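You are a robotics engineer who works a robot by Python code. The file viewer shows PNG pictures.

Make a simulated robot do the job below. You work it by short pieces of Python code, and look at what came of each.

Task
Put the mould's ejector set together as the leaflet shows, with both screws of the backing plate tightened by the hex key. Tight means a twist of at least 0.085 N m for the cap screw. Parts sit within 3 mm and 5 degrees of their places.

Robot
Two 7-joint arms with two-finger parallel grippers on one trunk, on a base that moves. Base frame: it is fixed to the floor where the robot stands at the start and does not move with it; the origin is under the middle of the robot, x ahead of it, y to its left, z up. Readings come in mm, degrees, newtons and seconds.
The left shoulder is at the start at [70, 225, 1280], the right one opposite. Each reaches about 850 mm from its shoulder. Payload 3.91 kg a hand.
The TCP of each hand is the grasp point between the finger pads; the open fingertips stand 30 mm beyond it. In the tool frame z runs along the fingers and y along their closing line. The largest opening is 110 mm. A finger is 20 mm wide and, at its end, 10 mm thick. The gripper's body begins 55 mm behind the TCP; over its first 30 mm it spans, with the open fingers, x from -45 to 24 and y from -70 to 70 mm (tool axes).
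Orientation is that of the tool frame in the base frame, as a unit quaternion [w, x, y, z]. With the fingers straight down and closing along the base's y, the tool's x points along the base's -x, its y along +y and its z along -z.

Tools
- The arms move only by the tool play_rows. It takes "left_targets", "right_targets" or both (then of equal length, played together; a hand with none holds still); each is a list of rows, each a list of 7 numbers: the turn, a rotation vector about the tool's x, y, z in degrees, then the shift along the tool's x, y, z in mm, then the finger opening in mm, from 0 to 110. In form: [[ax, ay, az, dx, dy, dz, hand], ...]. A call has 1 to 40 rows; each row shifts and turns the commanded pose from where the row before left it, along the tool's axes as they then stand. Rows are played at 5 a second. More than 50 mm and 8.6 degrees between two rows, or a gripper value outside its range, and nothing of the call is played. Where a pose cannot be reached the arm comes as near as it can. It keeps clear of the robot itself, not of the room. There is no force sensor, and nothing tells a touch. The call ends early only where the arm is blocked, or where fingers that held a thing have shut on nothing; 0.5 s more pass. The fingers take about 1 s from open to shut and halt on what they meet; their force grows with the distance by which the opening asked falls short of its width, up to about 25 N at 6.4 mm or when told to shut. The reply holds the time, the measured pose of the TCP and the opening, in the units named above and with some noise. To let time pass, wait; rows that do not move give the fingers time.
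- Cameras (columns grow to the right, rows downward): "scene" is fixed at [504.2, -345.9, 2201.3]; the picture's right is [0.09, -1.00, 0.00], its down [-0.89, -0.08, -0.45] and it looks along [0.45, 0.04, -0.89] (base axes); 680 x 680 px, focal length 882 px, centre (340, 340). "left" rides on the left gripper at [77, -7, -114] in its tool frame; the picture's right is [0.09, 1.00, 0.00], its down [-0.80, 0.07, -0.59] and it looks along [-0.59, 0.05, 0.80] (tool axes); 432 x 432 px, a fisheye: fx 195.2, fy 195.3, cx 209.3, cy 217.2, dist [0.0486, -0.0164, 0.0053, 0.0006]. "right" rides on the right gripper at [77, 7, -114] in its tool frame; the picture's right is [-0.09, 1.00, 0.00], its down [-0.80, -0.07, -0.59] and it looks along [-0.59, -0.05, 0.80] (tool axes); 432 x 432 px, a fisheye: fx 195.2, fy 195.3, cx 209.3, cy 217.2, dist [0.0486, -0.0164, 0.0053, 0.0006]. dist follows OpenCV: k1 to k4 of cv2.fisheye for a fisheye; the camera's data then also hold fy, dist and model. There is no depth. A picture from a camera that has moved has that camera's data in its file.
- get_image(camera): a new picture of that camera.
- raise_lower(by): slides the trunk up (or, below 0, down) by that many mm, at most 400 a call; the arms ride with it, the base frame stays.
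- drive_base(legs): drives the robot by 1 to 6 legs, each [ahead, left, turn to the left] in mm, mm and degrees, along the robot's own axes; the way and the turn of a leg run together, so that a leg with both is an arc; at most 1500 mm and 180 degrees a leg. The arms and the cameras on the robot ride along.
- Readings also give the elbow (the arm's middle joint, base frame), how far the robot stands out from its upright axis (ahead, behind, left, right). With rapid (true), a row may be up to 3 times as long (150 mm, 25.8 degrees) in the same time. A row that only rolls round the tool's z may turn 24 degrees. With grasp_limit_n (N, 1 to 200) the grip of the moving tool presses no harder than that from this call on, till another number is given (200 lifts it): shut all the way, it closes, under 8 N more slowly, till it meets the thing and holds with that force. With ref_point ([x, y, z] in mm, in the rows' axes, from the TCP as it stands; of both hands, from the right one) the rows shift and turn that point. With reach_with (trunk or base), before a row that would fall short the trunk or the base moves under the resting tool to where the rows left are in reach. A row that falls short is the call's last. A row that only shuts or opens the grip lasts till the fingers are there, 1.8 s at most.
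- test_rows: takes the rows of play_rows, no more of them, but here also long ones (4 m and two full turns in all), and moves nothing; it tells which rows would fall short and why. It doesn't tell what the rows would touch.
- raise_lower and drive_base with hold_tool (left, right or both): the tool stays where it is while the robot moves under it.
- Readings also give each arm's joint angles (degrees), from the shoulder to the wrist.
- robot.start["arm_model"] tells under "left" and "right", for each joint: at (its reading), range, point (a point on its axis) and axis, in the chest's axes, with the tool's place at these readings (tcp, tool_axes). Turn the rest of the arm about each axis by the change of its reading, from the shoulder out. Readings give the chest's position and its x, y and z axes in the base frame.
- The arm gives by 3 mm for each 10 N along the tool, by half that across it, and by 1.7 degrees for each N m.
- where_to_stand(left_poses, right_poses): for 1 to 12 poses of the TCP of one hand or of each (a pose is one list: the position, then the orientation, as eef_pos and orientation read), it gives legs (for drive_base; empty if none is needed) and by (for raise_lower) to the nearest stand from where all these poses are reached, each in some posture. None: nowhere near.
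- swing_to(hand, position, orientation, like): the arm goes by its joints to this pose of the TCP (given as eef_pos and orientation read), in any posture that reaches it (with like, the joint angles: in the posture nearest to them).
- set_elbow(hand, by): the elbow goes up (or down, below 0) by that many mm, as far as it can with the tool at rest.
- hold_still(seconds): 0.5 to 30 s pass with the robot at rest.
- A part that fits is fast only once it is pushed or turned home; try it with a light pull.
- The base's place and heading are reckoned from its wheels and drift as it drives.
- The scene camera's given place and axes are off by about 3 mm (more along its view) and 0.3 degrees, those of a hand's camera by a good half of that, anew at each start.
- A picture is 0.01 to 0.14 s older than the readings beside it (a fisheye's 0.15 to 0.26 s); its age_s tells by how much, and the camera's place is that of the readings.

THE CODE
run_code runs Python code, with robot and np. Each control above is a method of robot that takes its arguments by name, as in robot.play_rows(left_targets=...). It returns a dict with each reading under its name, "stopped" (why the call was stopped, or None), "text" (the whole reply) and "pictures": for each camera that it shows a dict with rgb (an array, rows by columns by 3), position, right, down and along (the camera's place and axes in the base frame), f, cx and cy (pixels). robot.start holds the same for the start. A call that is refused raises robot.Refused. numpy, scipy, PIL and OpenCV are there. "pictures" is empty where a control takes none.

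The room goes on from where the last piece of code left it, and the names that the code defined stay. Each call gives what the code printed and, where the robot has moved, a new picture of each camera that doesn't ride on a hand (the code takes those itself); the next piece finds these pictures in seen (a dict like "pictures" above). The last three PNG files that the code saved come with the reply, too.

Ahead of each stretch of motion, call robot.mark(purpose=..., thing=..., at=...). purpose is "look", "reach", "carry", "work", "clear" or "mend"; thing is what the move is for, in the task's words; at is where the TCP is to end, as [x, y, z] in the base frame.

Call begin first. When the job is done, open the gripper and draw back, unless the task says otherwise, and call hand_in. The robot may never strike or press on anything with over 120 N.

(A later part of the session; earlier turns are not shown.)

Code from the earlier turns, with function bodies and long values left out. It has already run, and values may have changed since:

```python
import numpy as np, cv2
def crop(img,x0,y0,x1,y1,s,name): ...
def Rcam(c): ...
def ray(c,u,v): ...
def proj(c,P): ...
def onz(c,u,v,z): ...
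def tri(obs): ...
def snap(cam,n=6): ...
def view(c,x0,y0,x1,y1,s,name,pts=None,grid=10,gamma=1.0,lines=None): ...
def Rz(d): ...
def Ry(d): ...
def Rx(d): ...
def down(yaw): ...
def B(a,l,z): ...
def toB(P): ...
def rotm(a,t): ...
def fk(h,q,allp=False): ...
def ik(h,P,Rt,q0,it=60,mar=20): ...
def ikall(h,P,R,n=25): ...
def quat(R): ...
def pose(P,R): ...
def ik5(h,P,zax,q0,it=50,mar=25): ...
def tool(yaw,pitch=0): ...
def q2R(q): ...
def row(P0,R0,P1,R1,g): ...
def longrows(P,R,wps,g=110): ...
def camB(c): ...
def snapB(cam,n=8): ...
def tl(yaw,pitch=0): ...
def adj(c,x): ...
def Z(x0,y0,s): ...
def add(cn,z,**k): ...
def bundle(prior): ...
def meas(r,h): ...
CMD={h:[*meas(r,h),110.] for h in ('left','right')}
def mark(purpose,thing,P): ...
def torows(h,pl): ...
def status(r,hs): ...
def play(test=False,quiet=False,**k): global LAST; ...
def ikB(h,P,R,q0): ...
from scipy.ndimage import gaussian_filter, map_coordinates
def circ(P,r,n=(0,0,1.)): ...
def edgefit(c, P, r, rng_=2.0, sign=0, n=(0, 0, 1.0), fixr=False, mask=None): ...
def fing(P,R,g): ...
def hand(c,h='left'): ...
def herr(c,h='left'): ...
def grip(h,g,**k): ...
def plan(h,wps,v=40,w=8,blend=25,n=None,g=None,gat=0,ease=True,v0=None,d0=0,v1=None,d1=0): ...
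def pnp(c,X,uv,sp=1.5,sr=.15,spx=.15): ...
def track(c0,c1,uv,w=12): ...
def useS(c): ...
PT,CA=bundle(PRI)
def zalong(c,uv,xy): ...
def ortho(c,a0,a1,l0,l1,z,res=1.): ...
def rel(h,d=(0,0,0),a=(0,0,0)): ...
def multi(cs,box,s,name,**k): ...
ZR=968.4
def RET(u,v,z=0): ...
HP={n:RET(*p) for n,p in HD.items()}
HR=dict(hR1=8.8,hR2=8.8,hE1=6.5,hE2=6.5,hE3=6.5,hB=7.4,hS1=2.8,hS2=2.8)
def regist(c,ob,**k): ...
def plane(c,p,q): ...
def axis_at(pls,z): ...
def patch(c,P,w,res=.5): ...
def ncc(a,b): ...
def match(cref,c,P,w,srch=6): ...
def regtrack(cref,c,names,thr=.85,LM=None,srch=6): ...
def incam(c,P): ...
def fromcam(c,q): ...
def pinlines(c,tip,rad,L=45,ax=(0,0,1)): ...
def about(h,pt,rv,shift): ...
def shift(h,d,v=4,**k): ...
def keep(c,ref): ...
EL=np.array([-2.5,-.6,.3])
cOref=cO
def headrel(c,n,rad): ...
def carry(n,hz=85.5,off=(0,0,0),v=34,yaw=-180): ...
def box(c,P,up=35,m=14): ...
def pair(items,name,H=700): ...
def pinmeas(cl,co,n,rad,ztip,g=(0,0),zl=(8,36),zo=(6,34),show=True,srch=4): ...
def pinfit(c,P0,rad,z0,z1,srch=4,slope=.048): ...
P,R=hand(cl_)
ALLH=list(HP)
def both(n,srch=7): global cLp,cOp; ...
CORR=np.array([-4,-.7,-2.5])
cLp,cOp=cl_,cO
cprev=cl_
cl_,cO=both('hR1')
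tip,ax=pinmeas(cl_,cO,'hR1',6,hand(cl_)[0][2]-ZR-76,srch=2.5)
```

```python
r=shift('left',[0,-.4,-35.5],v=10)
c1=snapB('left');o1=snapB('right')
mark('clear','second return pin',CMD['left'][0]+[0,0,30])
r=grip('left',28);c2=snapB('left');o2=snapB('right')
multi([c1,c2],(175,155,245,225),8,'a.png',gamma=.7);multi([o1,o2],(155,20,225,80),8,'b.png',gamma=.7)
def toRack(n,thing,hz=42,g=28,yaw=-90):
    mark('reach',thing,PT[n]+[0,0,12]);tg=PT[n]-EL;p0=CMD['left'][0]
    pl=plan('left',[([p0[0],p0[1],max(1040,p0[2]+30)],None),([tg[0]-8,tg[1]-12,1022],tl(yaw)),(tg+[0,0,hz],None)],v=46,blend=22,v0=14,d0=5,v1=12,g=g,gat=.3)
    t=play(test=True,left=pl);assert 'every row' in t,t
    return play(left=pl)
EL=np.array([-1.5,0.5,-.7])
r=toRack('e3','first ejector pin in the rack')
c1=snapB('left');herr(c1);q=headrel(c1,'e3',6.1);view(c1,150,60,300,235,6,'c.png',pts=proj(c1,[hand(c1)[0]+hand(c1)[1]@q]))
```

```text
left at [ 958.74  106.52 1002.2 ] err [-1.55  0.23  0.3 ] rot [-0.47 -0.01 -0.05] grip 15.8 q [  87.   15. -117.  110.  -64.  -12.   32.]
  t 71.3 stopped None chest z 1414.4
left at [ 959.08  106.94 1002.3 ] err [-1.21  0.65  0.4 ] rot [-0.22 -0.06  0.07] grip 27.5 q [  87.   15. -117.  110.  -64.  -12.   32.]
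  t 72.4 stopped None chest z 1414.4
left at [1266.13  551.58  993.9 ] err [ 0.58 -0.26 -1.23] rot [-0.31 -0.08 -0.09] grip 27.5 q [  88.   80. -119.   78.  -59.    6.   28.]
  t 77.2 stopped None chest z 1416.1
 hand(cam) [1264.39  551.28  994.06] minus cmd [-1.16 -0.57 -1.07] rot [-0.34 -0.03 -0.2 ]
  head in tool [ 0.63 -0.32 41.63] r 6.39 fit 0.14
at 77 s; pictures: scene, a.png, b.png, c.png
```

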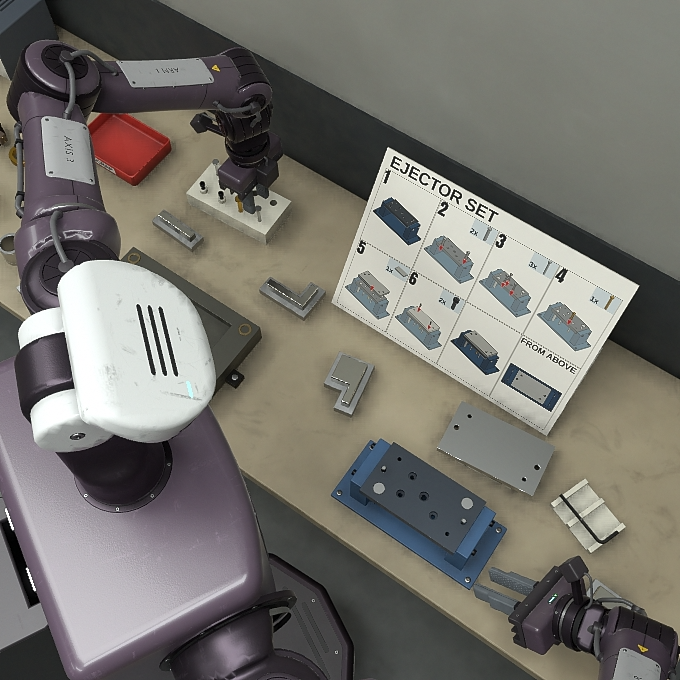

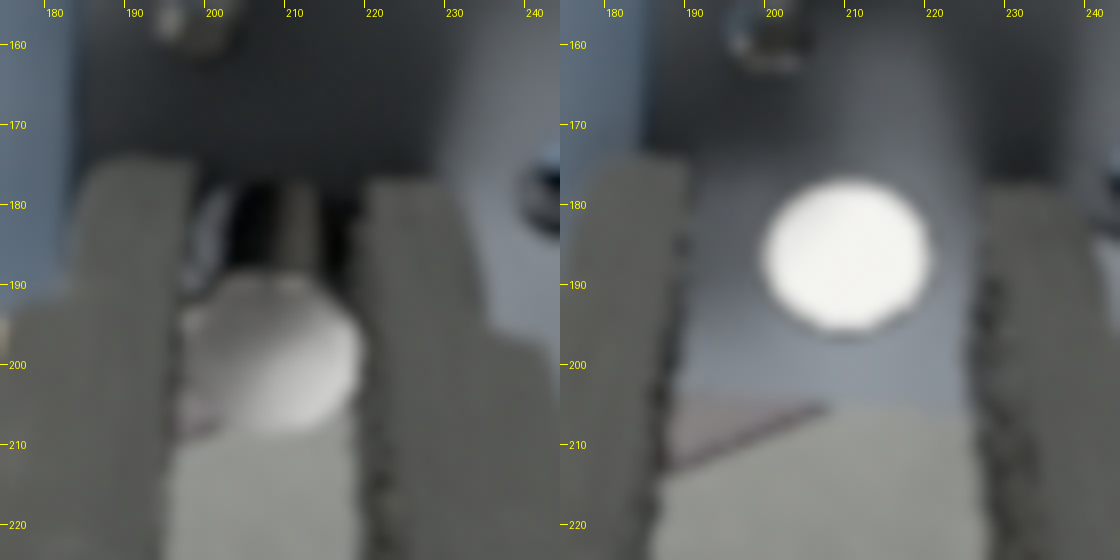

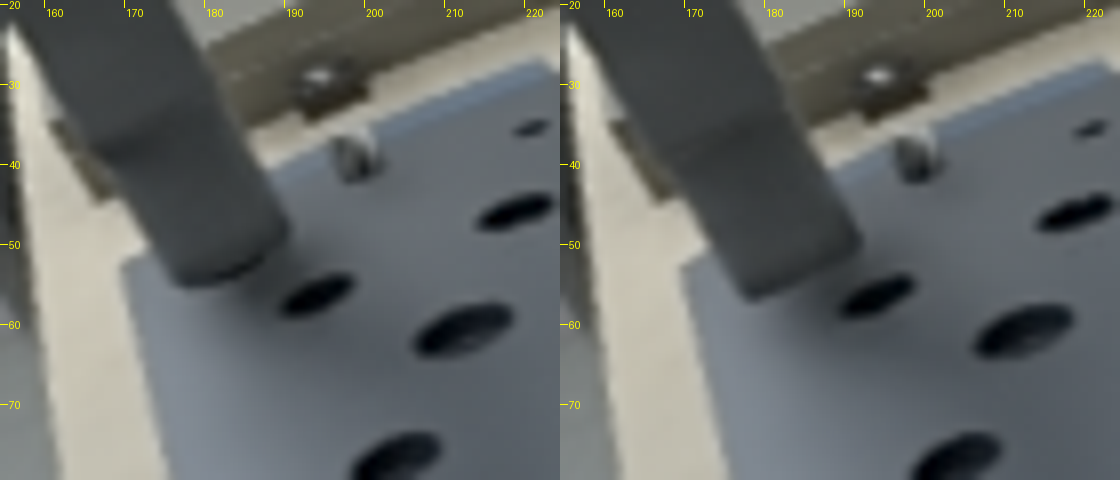

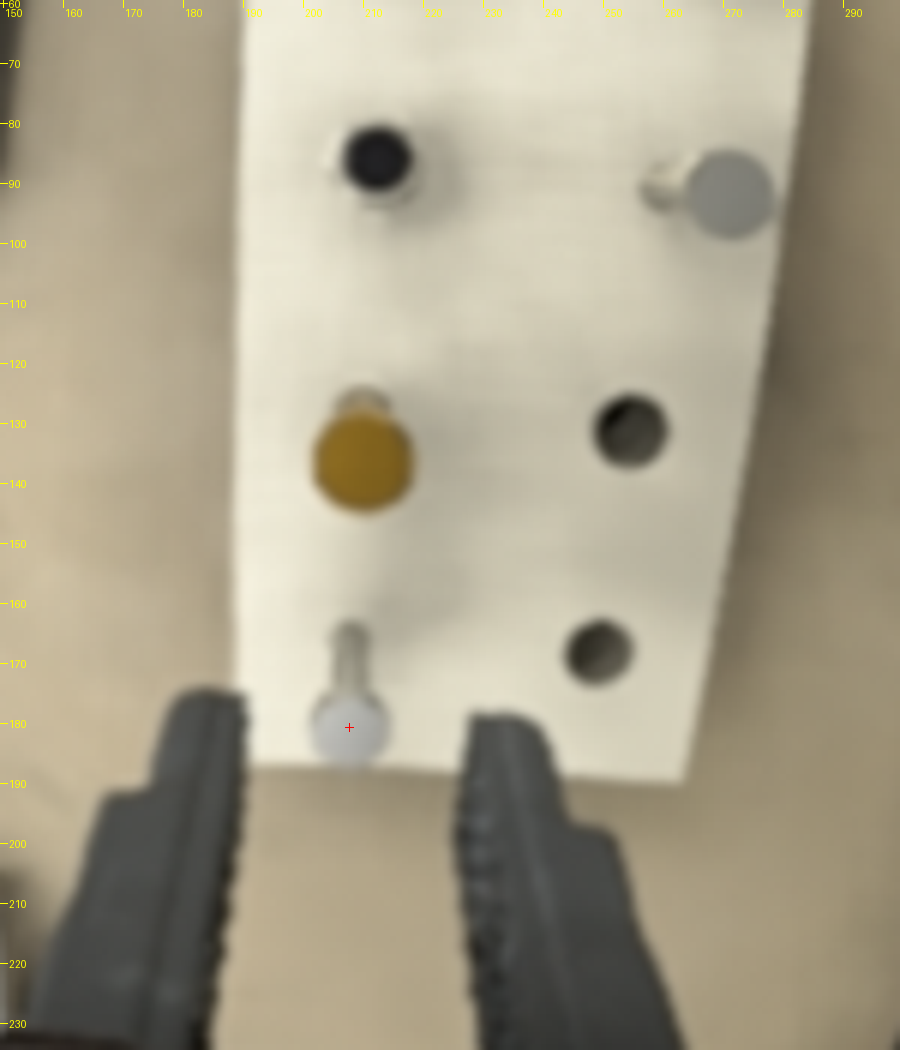

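```python
def pick(n,rad,q,thing,hole,depth=12):
    r=play(left=plan('left',[rel('left',(q[0]-.3,q[1],12)),rel('left',(q[0]-.3,q[1],q[2]-depth))],v=9,blend=6),quiet=True)
    c1=snapB('left');q=headrel(c1,n,rad);assert abs(q[1])<3 and abs(q[0])<3.5
    if abs(q[1])>.6:
        P1,R1_=rel('left',(0,q[1],0));g=CMD['left'][2];r=play(left=[(P1,R1_,0)]*4)
    else: r=grip('left',0)
    c2=snapB('left');assert 2*rad-3.5<r['left_grip_width']<2*rad+.5
    mark('carry',thing,HP[hole]+[0,0,31])
    r=shift('left',[0,0,44],v=9);c3=snapB('left')
    multi([c1,c2,c3],(180,150,240,215),8,'c.png',gamma=.8);return r
r=pick('e3',6.1,q,'first ejector pin to its hole in the retainer plate','hE3')
```

```text
head in tool [ 0.97  0.94 12.21] r 6.2 fit 0.09
left at [1266.07  550.28  966.2 ] err [-0.11 -1.89  0.69] rot [-0.35  0.07 -0.09] grip 10.4 q [  87.   76. -125.   75.  -52.    9.   30.]
  t 80.1 stopped None chest z 1415.2
left at [1266.29  551.1  1009.3 ] err [ 0.12 -1.07 -0.21] rot [-0.35  0.07 -0.09] grip 10.4 q [  93.   81. -122.   79.  -62.    6.   28.]
  t 81.9 stopped None chest z 1415.2
at 82 s; pictures: scene, c.png
```

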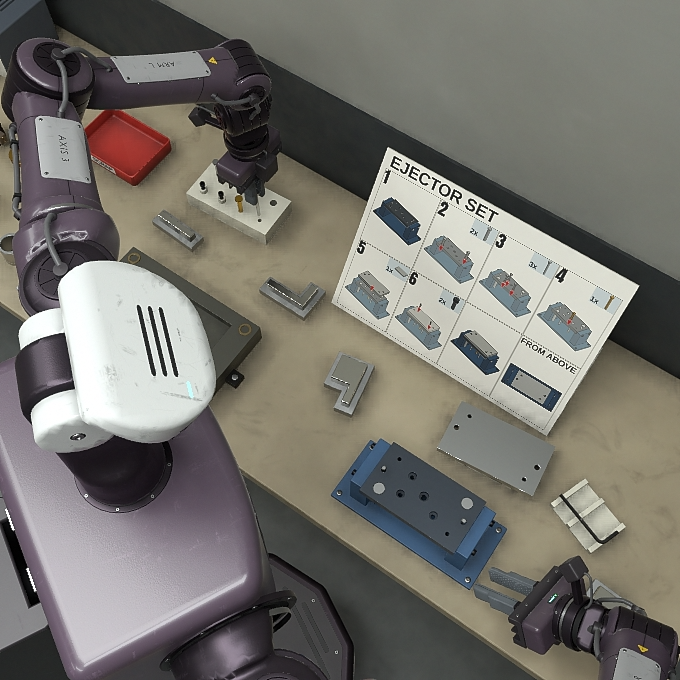

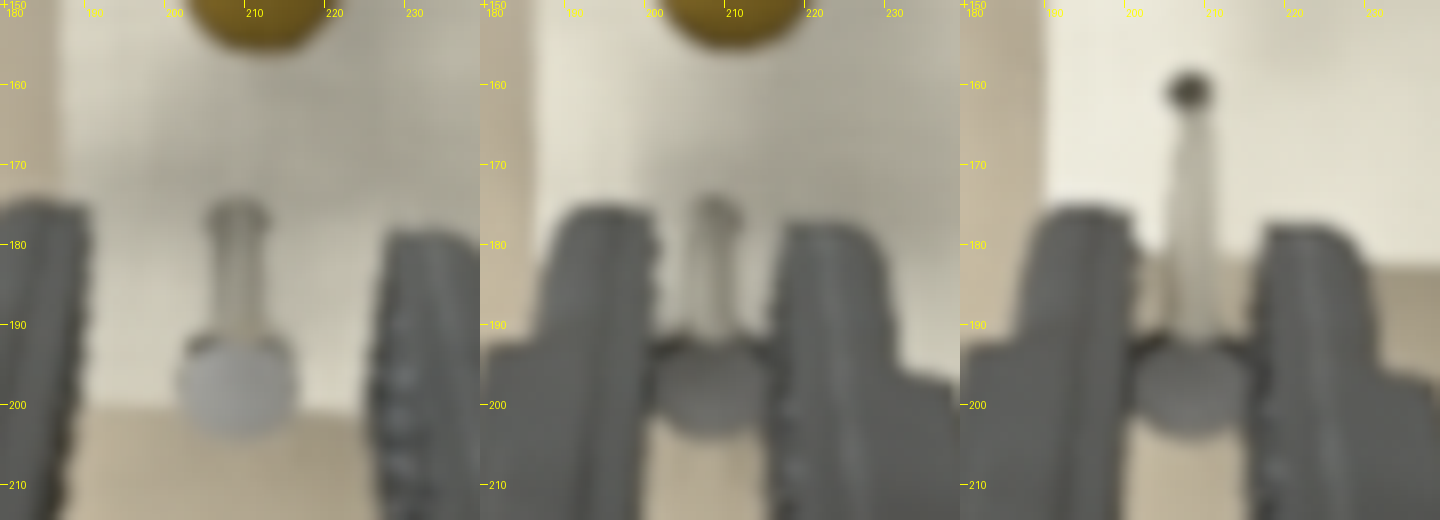

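```python
r=carry('hE3',hz=81.5,off=(-4.4,-1.0,0),v=38)
ALLH=['hR2','hE1','hE2','hE3','hB','hS1','hS2']
cl_,cO=both('hE3');tip,ax=pinmeas(cl_,cO,'hE3',3,hand(cl_)[0][2]-ZR-76,srch=4)
view(cl_,100,80,300,235,6,'b.png',gamma=.7,lines=[np.vstack([proj(cl_,circ(HP[n],HR[n]))]*2) for n in HP])
```

```text
left at [ 969.5    21.72 1049.1 ] err [ 0.26  1.59 -0.8 ] rot [-0.11 -0.03 -0.05] grip 10.4 q [  93.    3. -112.   97.  -68.    0.   32.]
  t 87.8 stopped None chest z 1414.1
  track {'hR2': 1.0, 'hE1': 0.82, 'hE2': 0.89, 'hB': 0.85, 'hS1': 0.95, 'hS2': 0.96} rms 0.18 shift [-0.97 -1.81 -1.61]
  track {'hR2': 0.99, 'hE1': 1.0, 'hE2': 0.8, 'hB': 0.97, 'hS1': 0.99, 'hS2': 0.99} rms 0.11 shift [ 0.22  0.42 -0.19]
   fit r 2.5   fit r 2.9  tip-hole [ 0.2  -0.66  1.54] lean deg [0.   0.46] mid [ 0.2 -0.5] hand-hole [-1.09 -0.1  77.54]
at 88 s; pictures: scene, a.png, b.png
```

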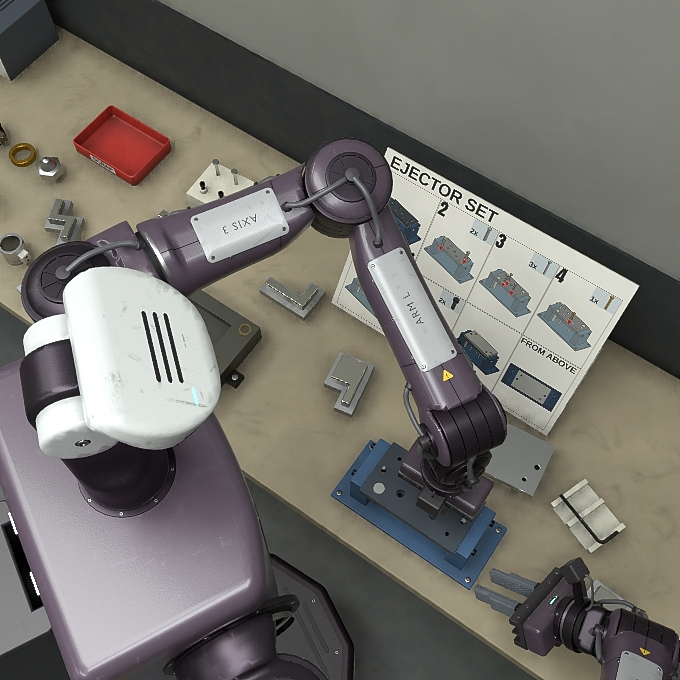

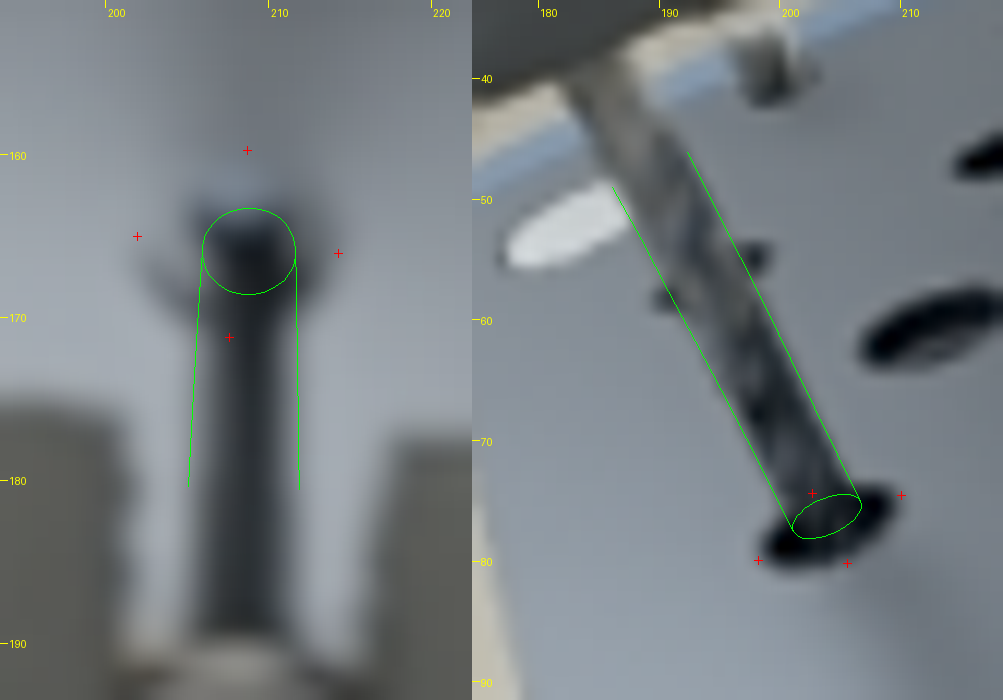

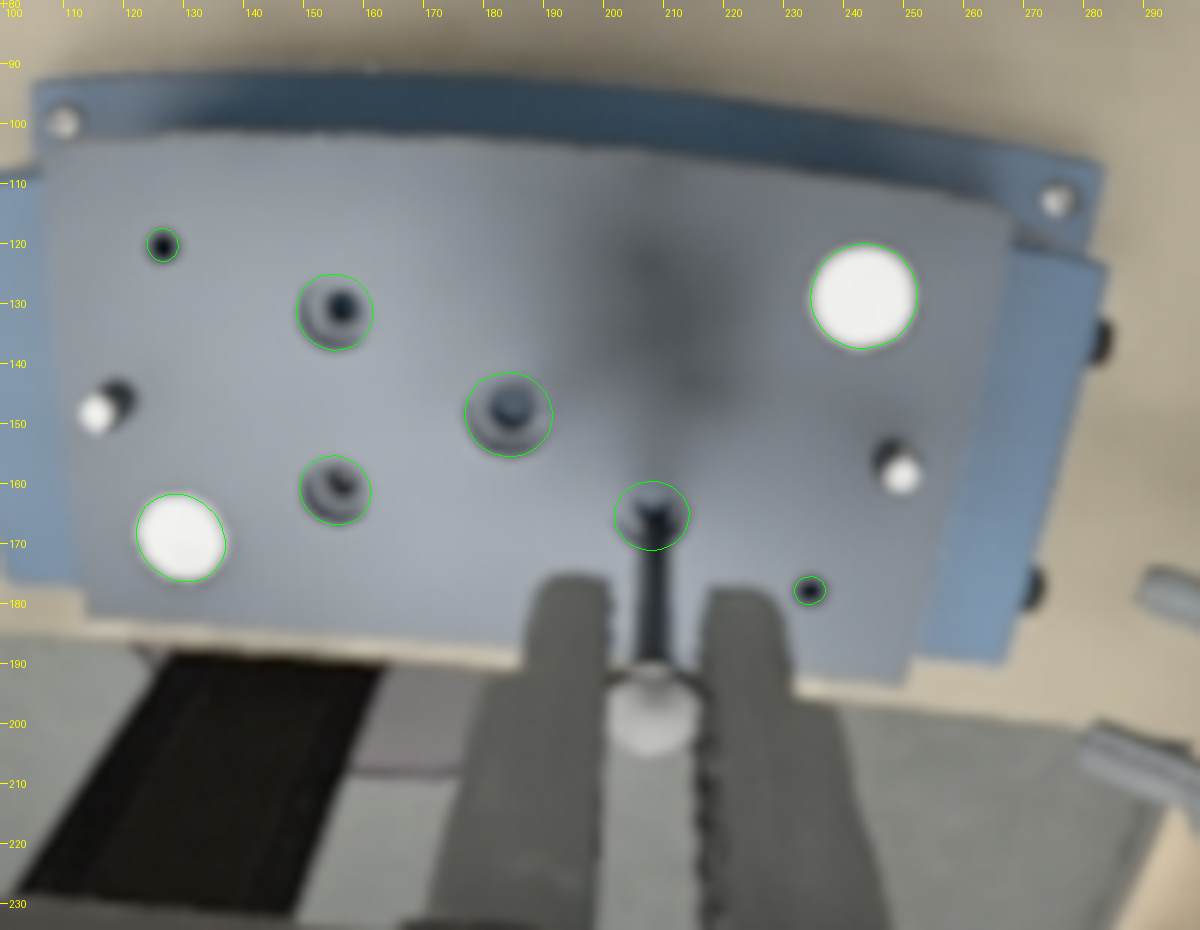

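```python
LMK={'hR1':(8.6,-1),'hR2':(8.6,-1),'hS1':(2.6,1),'hS2':(2.6,1)}
def regleft(c,skip=(),names=None):
    c=adj(c,np.r_[CORR,0,0,0]);c2=c
    for it in range(2):
        ob={}
        for n,(rad,sg) in LMK.items():
            if n in skip: continue
            P0=HP[n]
            if it==0:
                I=patch(c2,P0,rad+8).astype(np.float32);g=np.arange(-(rad+2),rad+2+1e-6,.5);T=gaussian_filter((np.hypot(*np.meshgrid(g,g))<rad).astype(np.float32),2)
                m=cv2.matchTemplate(I,T,cv2.TM_CCOEFF_NORMED);m=-m if sg==1 else abs(m);i,j=np.unravel_index(m.argmax(),m.shape)
                if m.max()>.75: ob[n]=proj(c2,P0+[i*.5-6,j*.5-6,0])
            else:
                try: P,rr,e=edgefit(c2,P0,rad,rng_=1.6,sign=1 if sg==1 else 0)
                except Exception: continue
                if e<.13 and abs(rr-rad)<.6 and np.linalg.norm(P-P0)<1: ob[n]=proj(c2,P)
        c2,e=pnp(c,np.array([HP[n] for n in ob]),np.array(list(ob.values())),sp=2)
    print('  regleft',list(ob),'rms',round(e,2),'shift',c2['position']-c['position']);return c2
OLM=['hS1','hS2','hR2','hE1','hE2','hE3','hB']
def both(n):
    return regleft(snapB('left'),skip=(n,)),regtrack(cOref,keep(snapB('right'),cOp),[k for k in OLM if k!=n],thr=.94)
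c_=regleft(adj(cl_,np.r_[-CORR,0,0,0]));tip,ax=pinmeas(c_,cO,'hE3',3,hand(c_)[0][2]-ZR-76,show=False)
e=tip-HP['hE3']
r=shift('left',[-e[0],-e[1],-4.5],v=3)
cl_,cO=both('hE3');tip,ax=pinmeas(cl_,cO,'hE3',3,hand(cl_)[0][2]-ZR-76,srch=2.5)
```

```text
regleft ['hR1', 'hR2', 'hS1', 'hS2'] rms 0.1 shift [ 0.3  -0.15  0.36]
   fit r 2.6   fit r 2.9  tip-hole [ 0.2  -0.66  1.89] lean deg [0.   0.46] mid [ 0.2 -0.5] hand-hole [-0.79 -0.15 77.89]
left at [ 968.7   21.5 1045.1] err [-0.34  0.7  -0.3 ] rot [-0.11 -0.03  0.07] grip 10.4 q [  93.    3. -112.   96.  -67.    0.   32.]
  t 88.7 stopped None chest z 1414.1
  regleft ['hR1', 'hR2', 'hS1', 'hS2'] rms 0.12 shift [-0.76  1.01 -0.04]
  track {'hS1': 0.96, 'hS2': 0.99, 'hR2': 0.99, 'hE1': 0.99, 'hE2': 0.78, 'hB': 0.99} rms 0.07 shift [ 0.22  0.06 -0.06]
   fit r 2.5   fit r 2.9  tip-hole [ 0.01  1.5  -0.89] lean deg [ 0. -0.] mid [0.01 1.5 ] hand-hole [-0.91  1.66 75.11]
at 89 s; pictures: scene, a.png
```

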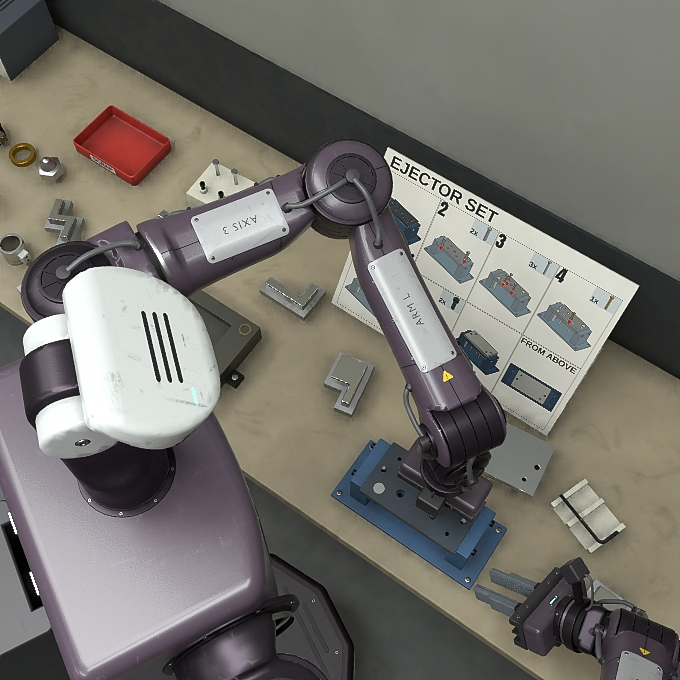

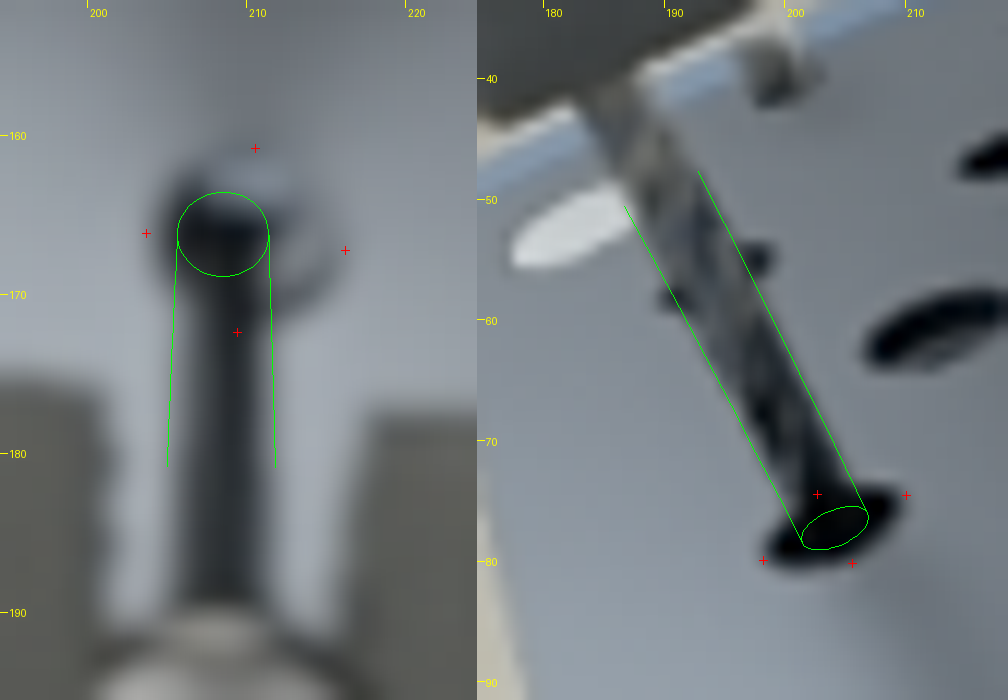

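```python
for i in range(2):
    r=robot.hold_still(seconds=0.5);status(r,['left'])
    cl_,cO=both('hE3');tip,ax=pinmeas(cl_,cO,'hE3',3,hand(cl_)[0][2]-ZR-76,srch=2.5)
```

```text
left at [ 968.34   21.52 1045.2 ] err [-0.7   0.73 -0.2 ] rot [-0.11 -0.03 -0.05] grip 10.4 q [  93.    3. -112.   96.  -67.    0.   32.]
  t 89.2 stopped None chest z 1414.1
  regleft ['hR1', 'hR2', 'hS1', 'hS2'] rms 0.08 shift [ 0.27  0.75 -1.35]
  track {'hS1': 0.97, 'hS2': 0.99, 'hR2': 0.99, 'hE1': 0.99, 'hE2': 0.72, 'hB': 0.99} rms 0.09 shift [ 0.23  0.03 -0.15]
   fit r 2.6   fit r 2.8  tip-hole [ 0.73  1.16 -2.21] lean deg [0.23 0.02] mid [0.81 1.17] hand-hole [-0.22  1.35 73.79]
left at [ 968.34   21.52 1045.3 ] err [-0.7   0.73 -0.1 ] rot [-0.11 -0.03 -0.05] grip 10.4 q [  93.    3. -112.   96.  -67.    0.   32.]
  t 89.7 stopped None chest z 1414.1
  regleft ['hR1', 'hR2', 'hS1', 'hS2'] rms 0.08 shift [ 0.22  0.95 -1.32]
  track {'hS1': 0.96, 'hS2': 0.99, 'hR2': 0.99, 'hE1': 0.99, 'hE2': 0.75, 'hB': 0.99} rms 0.09 shift [ 0.23  0.05 -0.14]
   fit r 2.6   fit r 2.8  tip-hole [ 0.55  1.25 -2.05] lean deg [0.46 0.04] mid [0.71 1.26] hand-hole [-0.28  1.45 73.95]
at 90 s; pictures: scene, a.png
```

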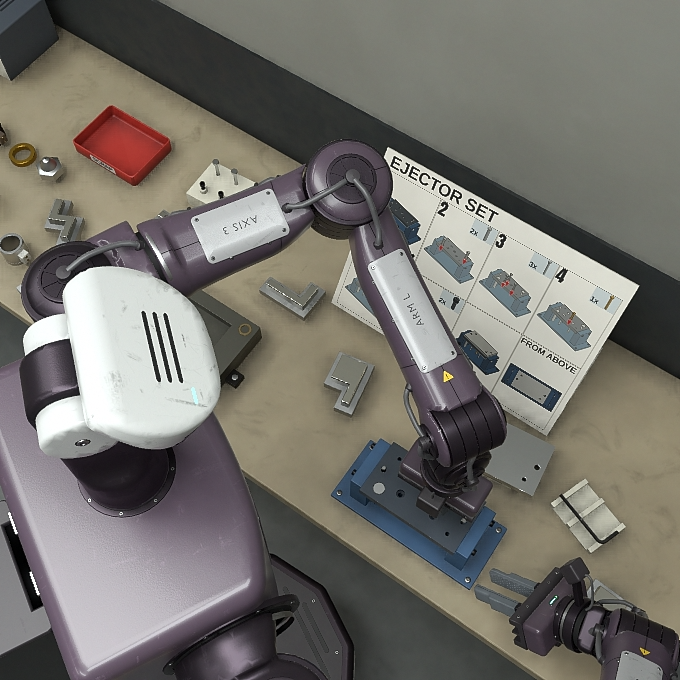

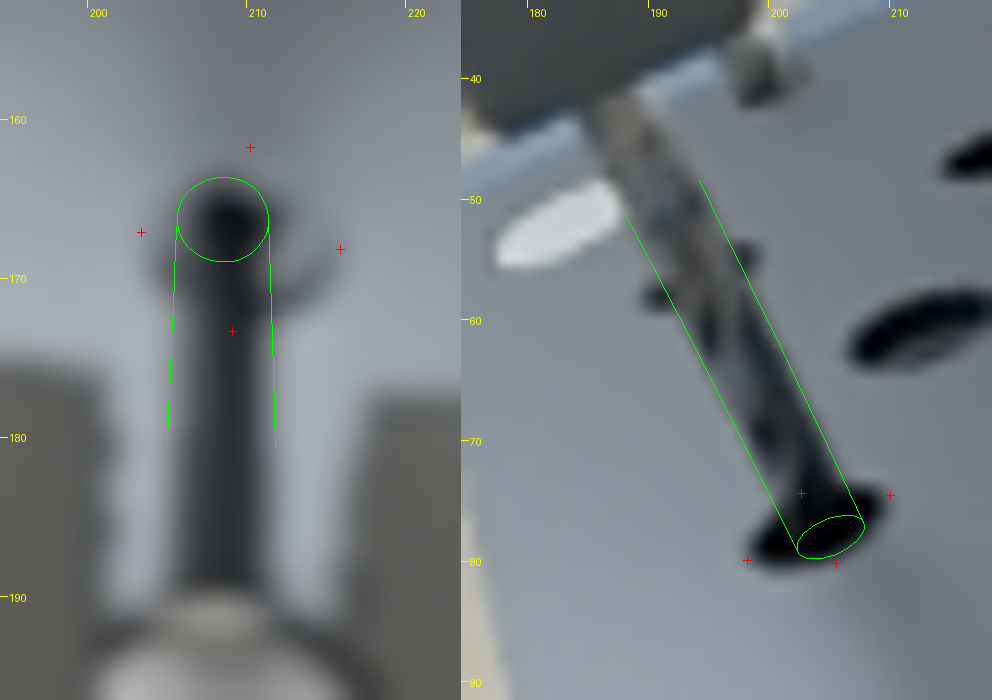

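```python
def shift(h,d,v=4,settle=0,quiet=False,**k):
    p=plan(h,[(CMD[h][0]+np.array(d,float),None)],v=v,**k);return play(**{h:p+[p[-1]]*settle},quiet=quiet)
def pm(n,rad,srch=2.5,L=76):
    global cl_,cO
    cl_,cO=both(n);tip,ax=pinmeas(cl_,cO,n,rad,hand(cl_)[0][2]-ZR-L,srch=srch);e=tip+8*ax-HP[n];e[2]=tip[2]-HP[n][2];return e
r=shift('left',[-.65,-1.2,-1.2],v=3,settle=2)
e=pm('hE3',3)
if np.hypot(*e[:2])<.6:
    c0=cl_;r=shift('left',[-e[0],-e[1],-6],v=3,settle=2);e=pm('hE3',3);multi([c0,cl_],(185,150,235,220),10,'b.png',gamma=.7)
```

```text
left at [ 968.16   19.01 1045.5 ] err [-0.23 -0.59  1.3 ] rot [-0.11 -0.03 -0.05] grip 10.4 q [  93.    2. -112.   96.  -67.    0.   32.]
  t 90.6 stopped None chest z 1414.1
  regleft ['hR1', 'hR2', 'hS1', 'hS2'] rms 0.12 shift [ 0.11  0.18 -1.12]
  track {'hS1': 0.96, 'hS2': 0.99, 'hR2': 0.99, 'hE1': 0.99, 'hE2': 0.76, 'hB': 0.99} rms 0.1 shift [ 0.2  -0.02 -0.18]
   fit r 2.6   fit r 2.9  tip-hole [-0.2  -0.4  -3.16] lean deg [0.   0.46] mid [-0.2  -0.24] hand-hole [-1.39  0.17 72.84]
left at [ 969.43   18.58 1039.  ] err [ 0.84 -1.36  0.8 ] rot [-0.11 -0.03  0.07] grip 10.4 q [  92.    2. -113.   95.  -67.   -0.   31.]
  t 91.9 stopped None chest z 1414.1
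  regleft ['hR1', 'hR2', 'hS1', 'hS2'] rms 0.1 shift [-0.24  0.25 -2.03]
  track {'hS1': 0.96, 'hS2': 0.98, 'hR2': 0.99, 'hE1': 0.99, 'hE2': 0.8, 'hB': 0.99} rms 0.08 shift [ 0.21  0.06 -0.01]
   fit r 2.7   fit r 2.9  tip-hole [ 0.2   0.32 -9.45] lean deg [-0.23 -0.02] mid [0.12 0.31] hand-hole [-0.86  0.53 66.55]
at 92 s; pictures: scene, a.png, b.png
```

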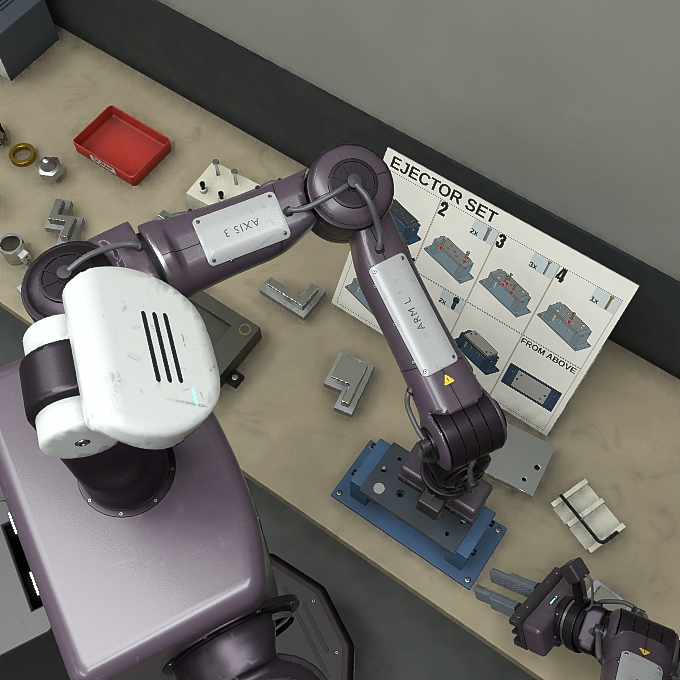

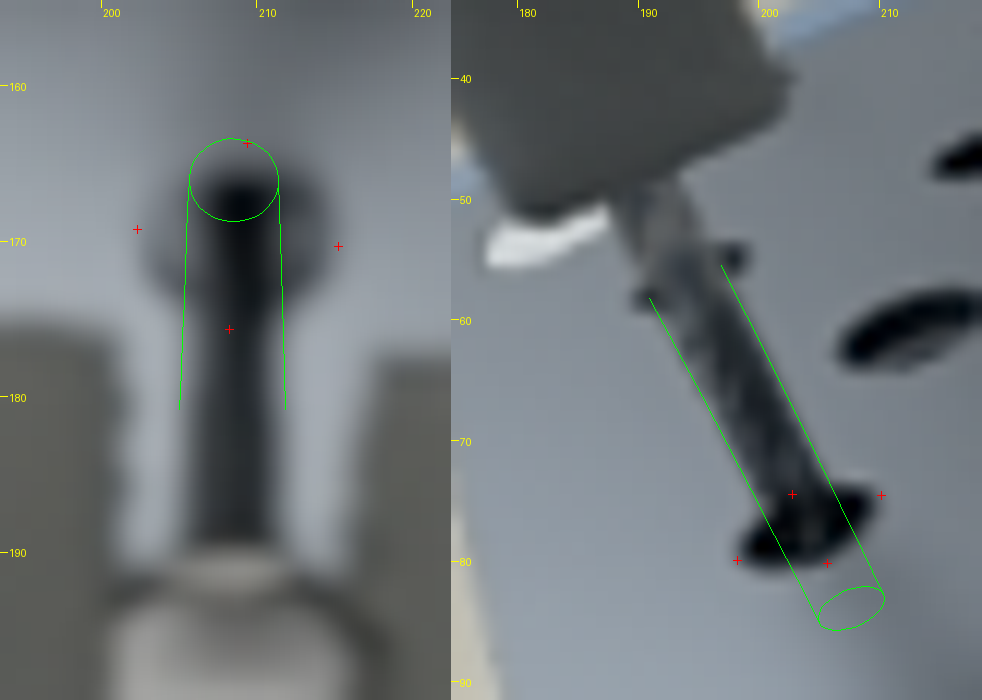

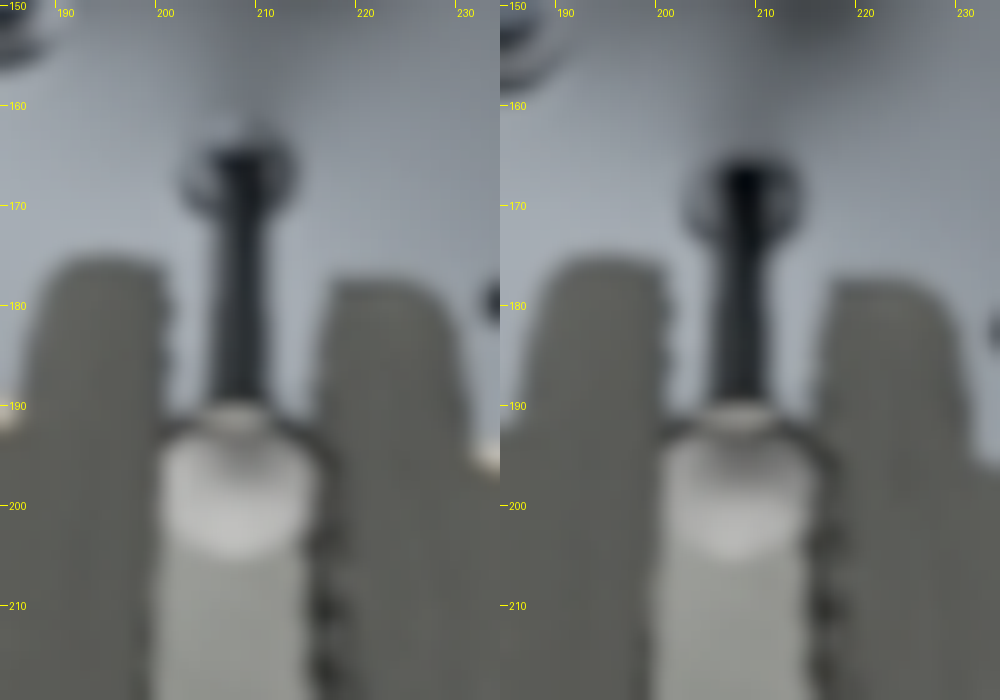

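```python
def finish(n,thing,g=26):
    hz=hand(cl_)[0][2]-ZR
    r=shift('left',[0,-.7,31.8-hz],v=10)
    mark('clear',thing,CMD['left'][0]+[0,0,30])
    r=grip('left',g);c=snapB('left');c=adj(c,np.r_[CORR,0,0,0]);view(c,170,150,250,225,8,'a.png',gamma=.7,lines=[np.vstack([proj(c,circ(HP[n],HR[n]))]*2)]);return r
def toRack(n,thing,hz=42,g=26,yaw=-90):
    mark('reach',thing,PT[n]+[0,0,12]);tg=PT[n]-EL;p0=CMD['left'][0]
    pl=plan('left',[([p0[0],p0[1],max(1040,p0[2]+30)],None),([tg[0]-8,tg[1]-12,1018],tl(yaw)),(tg+[0,0,hz],None)],v=46,blend=22,v0=14,d0=5,v1=10,g=g,gat=.3)
    t=play(test=True,left=pl);assert 'every row' in t,t
    return play(left=pl+pl[-1:])
r=finish('hE3','first ejector pin')
EL=np.array([-1.8,0,-.7])
r=toRack('e2','second ejector pin in the rack')
c1=snapB('left');herr(c1);q=headrel(c1,'e2',6.1);view(c1,130,100,280,235,6,'c.png',pts=proj(c1,[hand(c1)[0]+hand(c1)[1]@q]))
view(snapB('right'),160,20,290,125,7,'b.png',gamma=.7)
```

```text
left at [ 967.62   18.13 1005.7 ] err [-0.97 -1.11  2.25] rot [-0.19 -0.17  0.07] grip 10.4 q [  88.    1. -116.   92.  -64.   -3.   30.]
  t 93.3 stopped None chest z 1414.1
left at [ 967.89   18.05 1005.3 ] err [-0.7  -1.18  1.85] rot [ 0.03 -0.11  0.07] grip 25.5 q [  88.    1. -116.   92.  -64.   -3.   29.]
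  t 94.3 stopped None chest z 1414.1
left at [1305.56  633.4   993.3 ] err [-1.36 -0.85 -1.4 ] rot [-0.06 -0.1  -0.24] grip 25.5 q [  86.   74. -124.   56.  -56.   20.   16.]
  t 99.5 stopped None chest z 1415.3
 hand(cam) [1305.33  633.06  992.52] minus cmd [-1.58 -1.19 -2.19] rot [-0.15 -0.11 -0.14]
  head in tool [-0.8  -0.35 40.52] r 6.55 fit 0.11
at 100 s; pictures: scene, a.png, c.png, b.png
```

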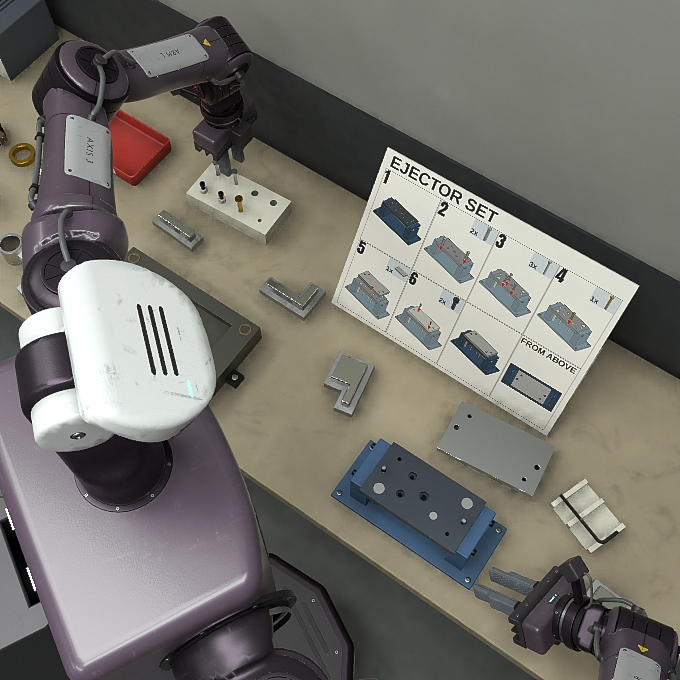

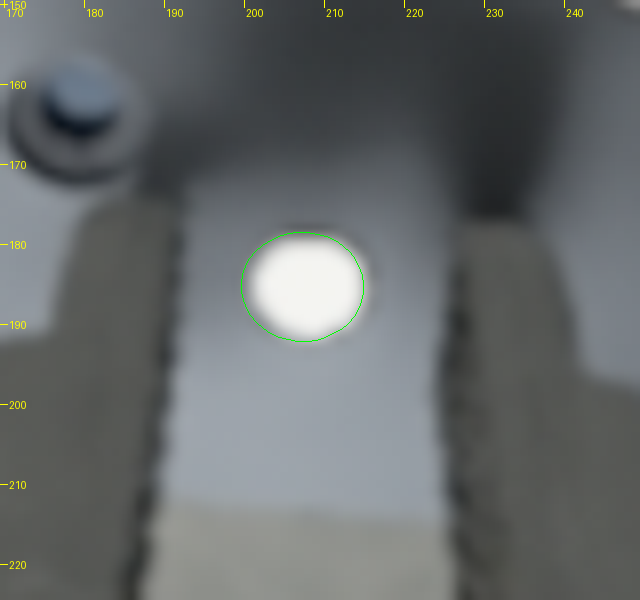

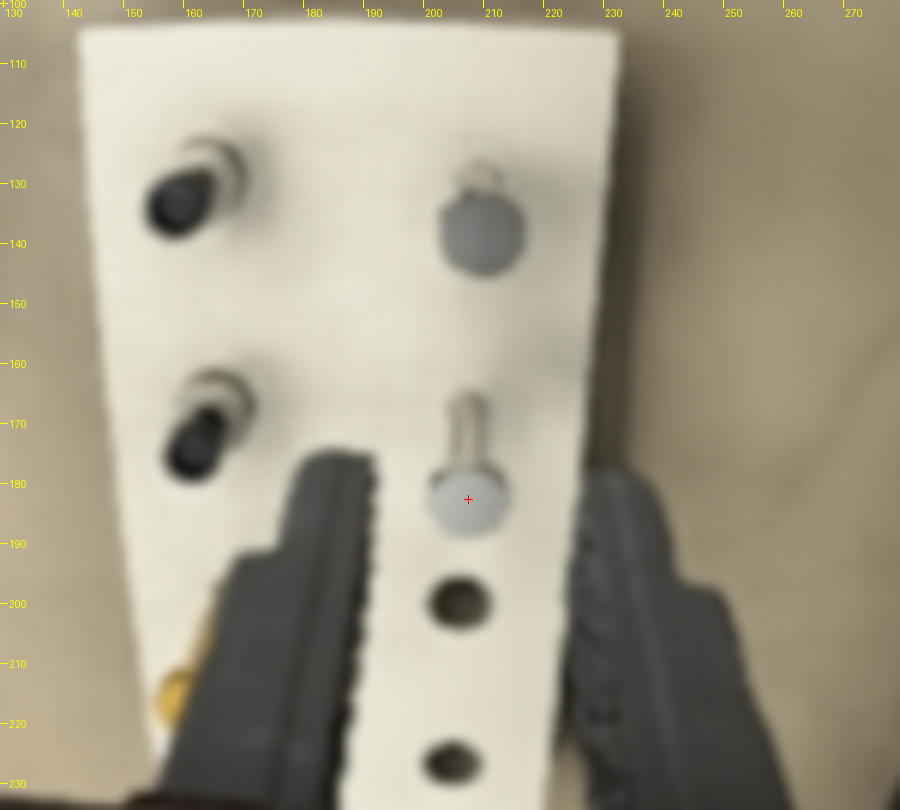

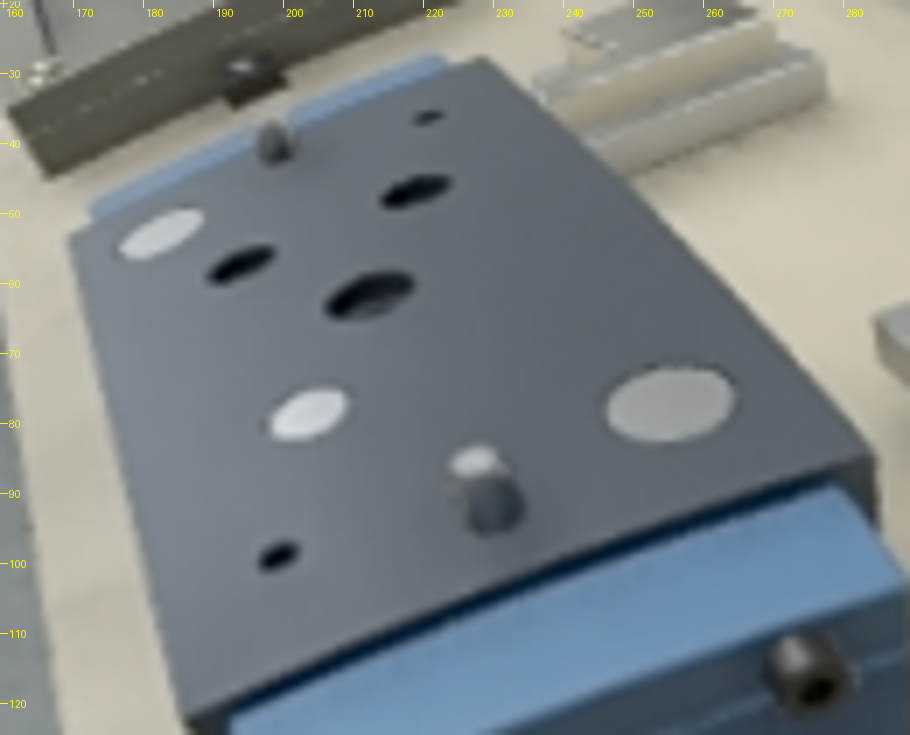

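```python
def newOref():
    global cOref,cOp,OLM
    cOref=regtrack(cOref,keep(snapB('right'),cOp),OLM,thr=.95);OLM=list(HP)
newOref()
def pickcarry(n,rad,q,thing,hole,depth=12,off=(-3.9,-.6,0),hz=81):
    r=play(left=plan('left',[rel('left',(q[0]-.3,q[1],12)),rel('left',(q[0]-.3,q[1],q[2]-depth))],v=9,blend=6),quiet=True)
    c1=snapB('left');q=headrel(c1,n,rad);assert abs(q[1])<3 and abs(q[0])<3.5
    if abs(q[1])>.6:
        P1,R1_=rel('left',(0,q[1],0));r=play(left=[(P1,R1_,0)]*4)
    else: r=grip('left',0)
    c2=snapB('left');assert 2*rad-3.5<r['left_grip_width']<2*rad+.5
    mark('carry',thing,HP[hole]+[0,0,31])
    p0=CMD['left'][0];tg=HP[hole]+[0,0,hz]-np.array(off)
    pl=plan('left',[([p0[0],p0[1],1056],None),(tg+[0,0,20],tl(-180)),(tg,None)],v=38,blend=20,v0=9,d0=34,v1=7,d1=8);print('rows',len(pl))
    t=play(test=True,left=pl);assert 'every row' in t,t
    r=play(left=pl+pl[-1:]*2);c3=snapB('left')
    multi([c1,c2,c3],(180,150,240,215),8,'c.png',gamma=.8);return r
r=pickcarry('e2',6.1,q,'second ejector pin to its hole in the retainer plate','hE2')
e=pm('hE2',3,srch=4)
```

```text
track {'hS1': 0.96, 'hS2': 1.0, 'hR2': 0.99, 'hE1': 0.99, 'hE2': 1.0, 'hE3': 0.31, 'hB': 0.99} rms 0.03 shift [1.06 1.97 0.35]
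  head in tool [ 2.08 -0.17 14.21] r 6.31 fit 0.08
left at [1308.13  631.3   966.9 ] err [ 1.57 -1.86  0.72] rot [-0.16 -0.04 -0.24] grip 10.5 q [  80.   70. -124.   52.  -51.   22.   19.]
  t 101.6 stopped None chest z 1415.3
rows 29
left at [ 968.81   75.33 1049.8 ] err [-1.07 -0.39  0.4 ] rot [ 0.14 -0.08  0.07] grip 10.5 q [  90.   13. -110.  108.  -71.   -6.   32.]
  t 108.5 stopped None chest z 1416.5
  regleft ['hR1', 'hR2', 'hS1', 'hS2'] rms 0.15 shift [-1.09 -2.01 -0.59]
  track {'hR1': 0.91, 'hR2': 0.99, 'hE1': 0.99, 'hE3': 0.97, 'hB': 0.99, 'hS1': 0.96, 'hS2': 0.98} rms 0.11 shift [ 0.42  0.29 -0.24]
   fit r 2.5   fit r 3.0  tip-hole [ 0.38 -1.78  2.67] lean deg [0. 0.] mid [ 0.38 -1.78] hand-hole [-1.8  -2.11 78.67]
at 109 s; pictures: scene, c.png, a.png
```

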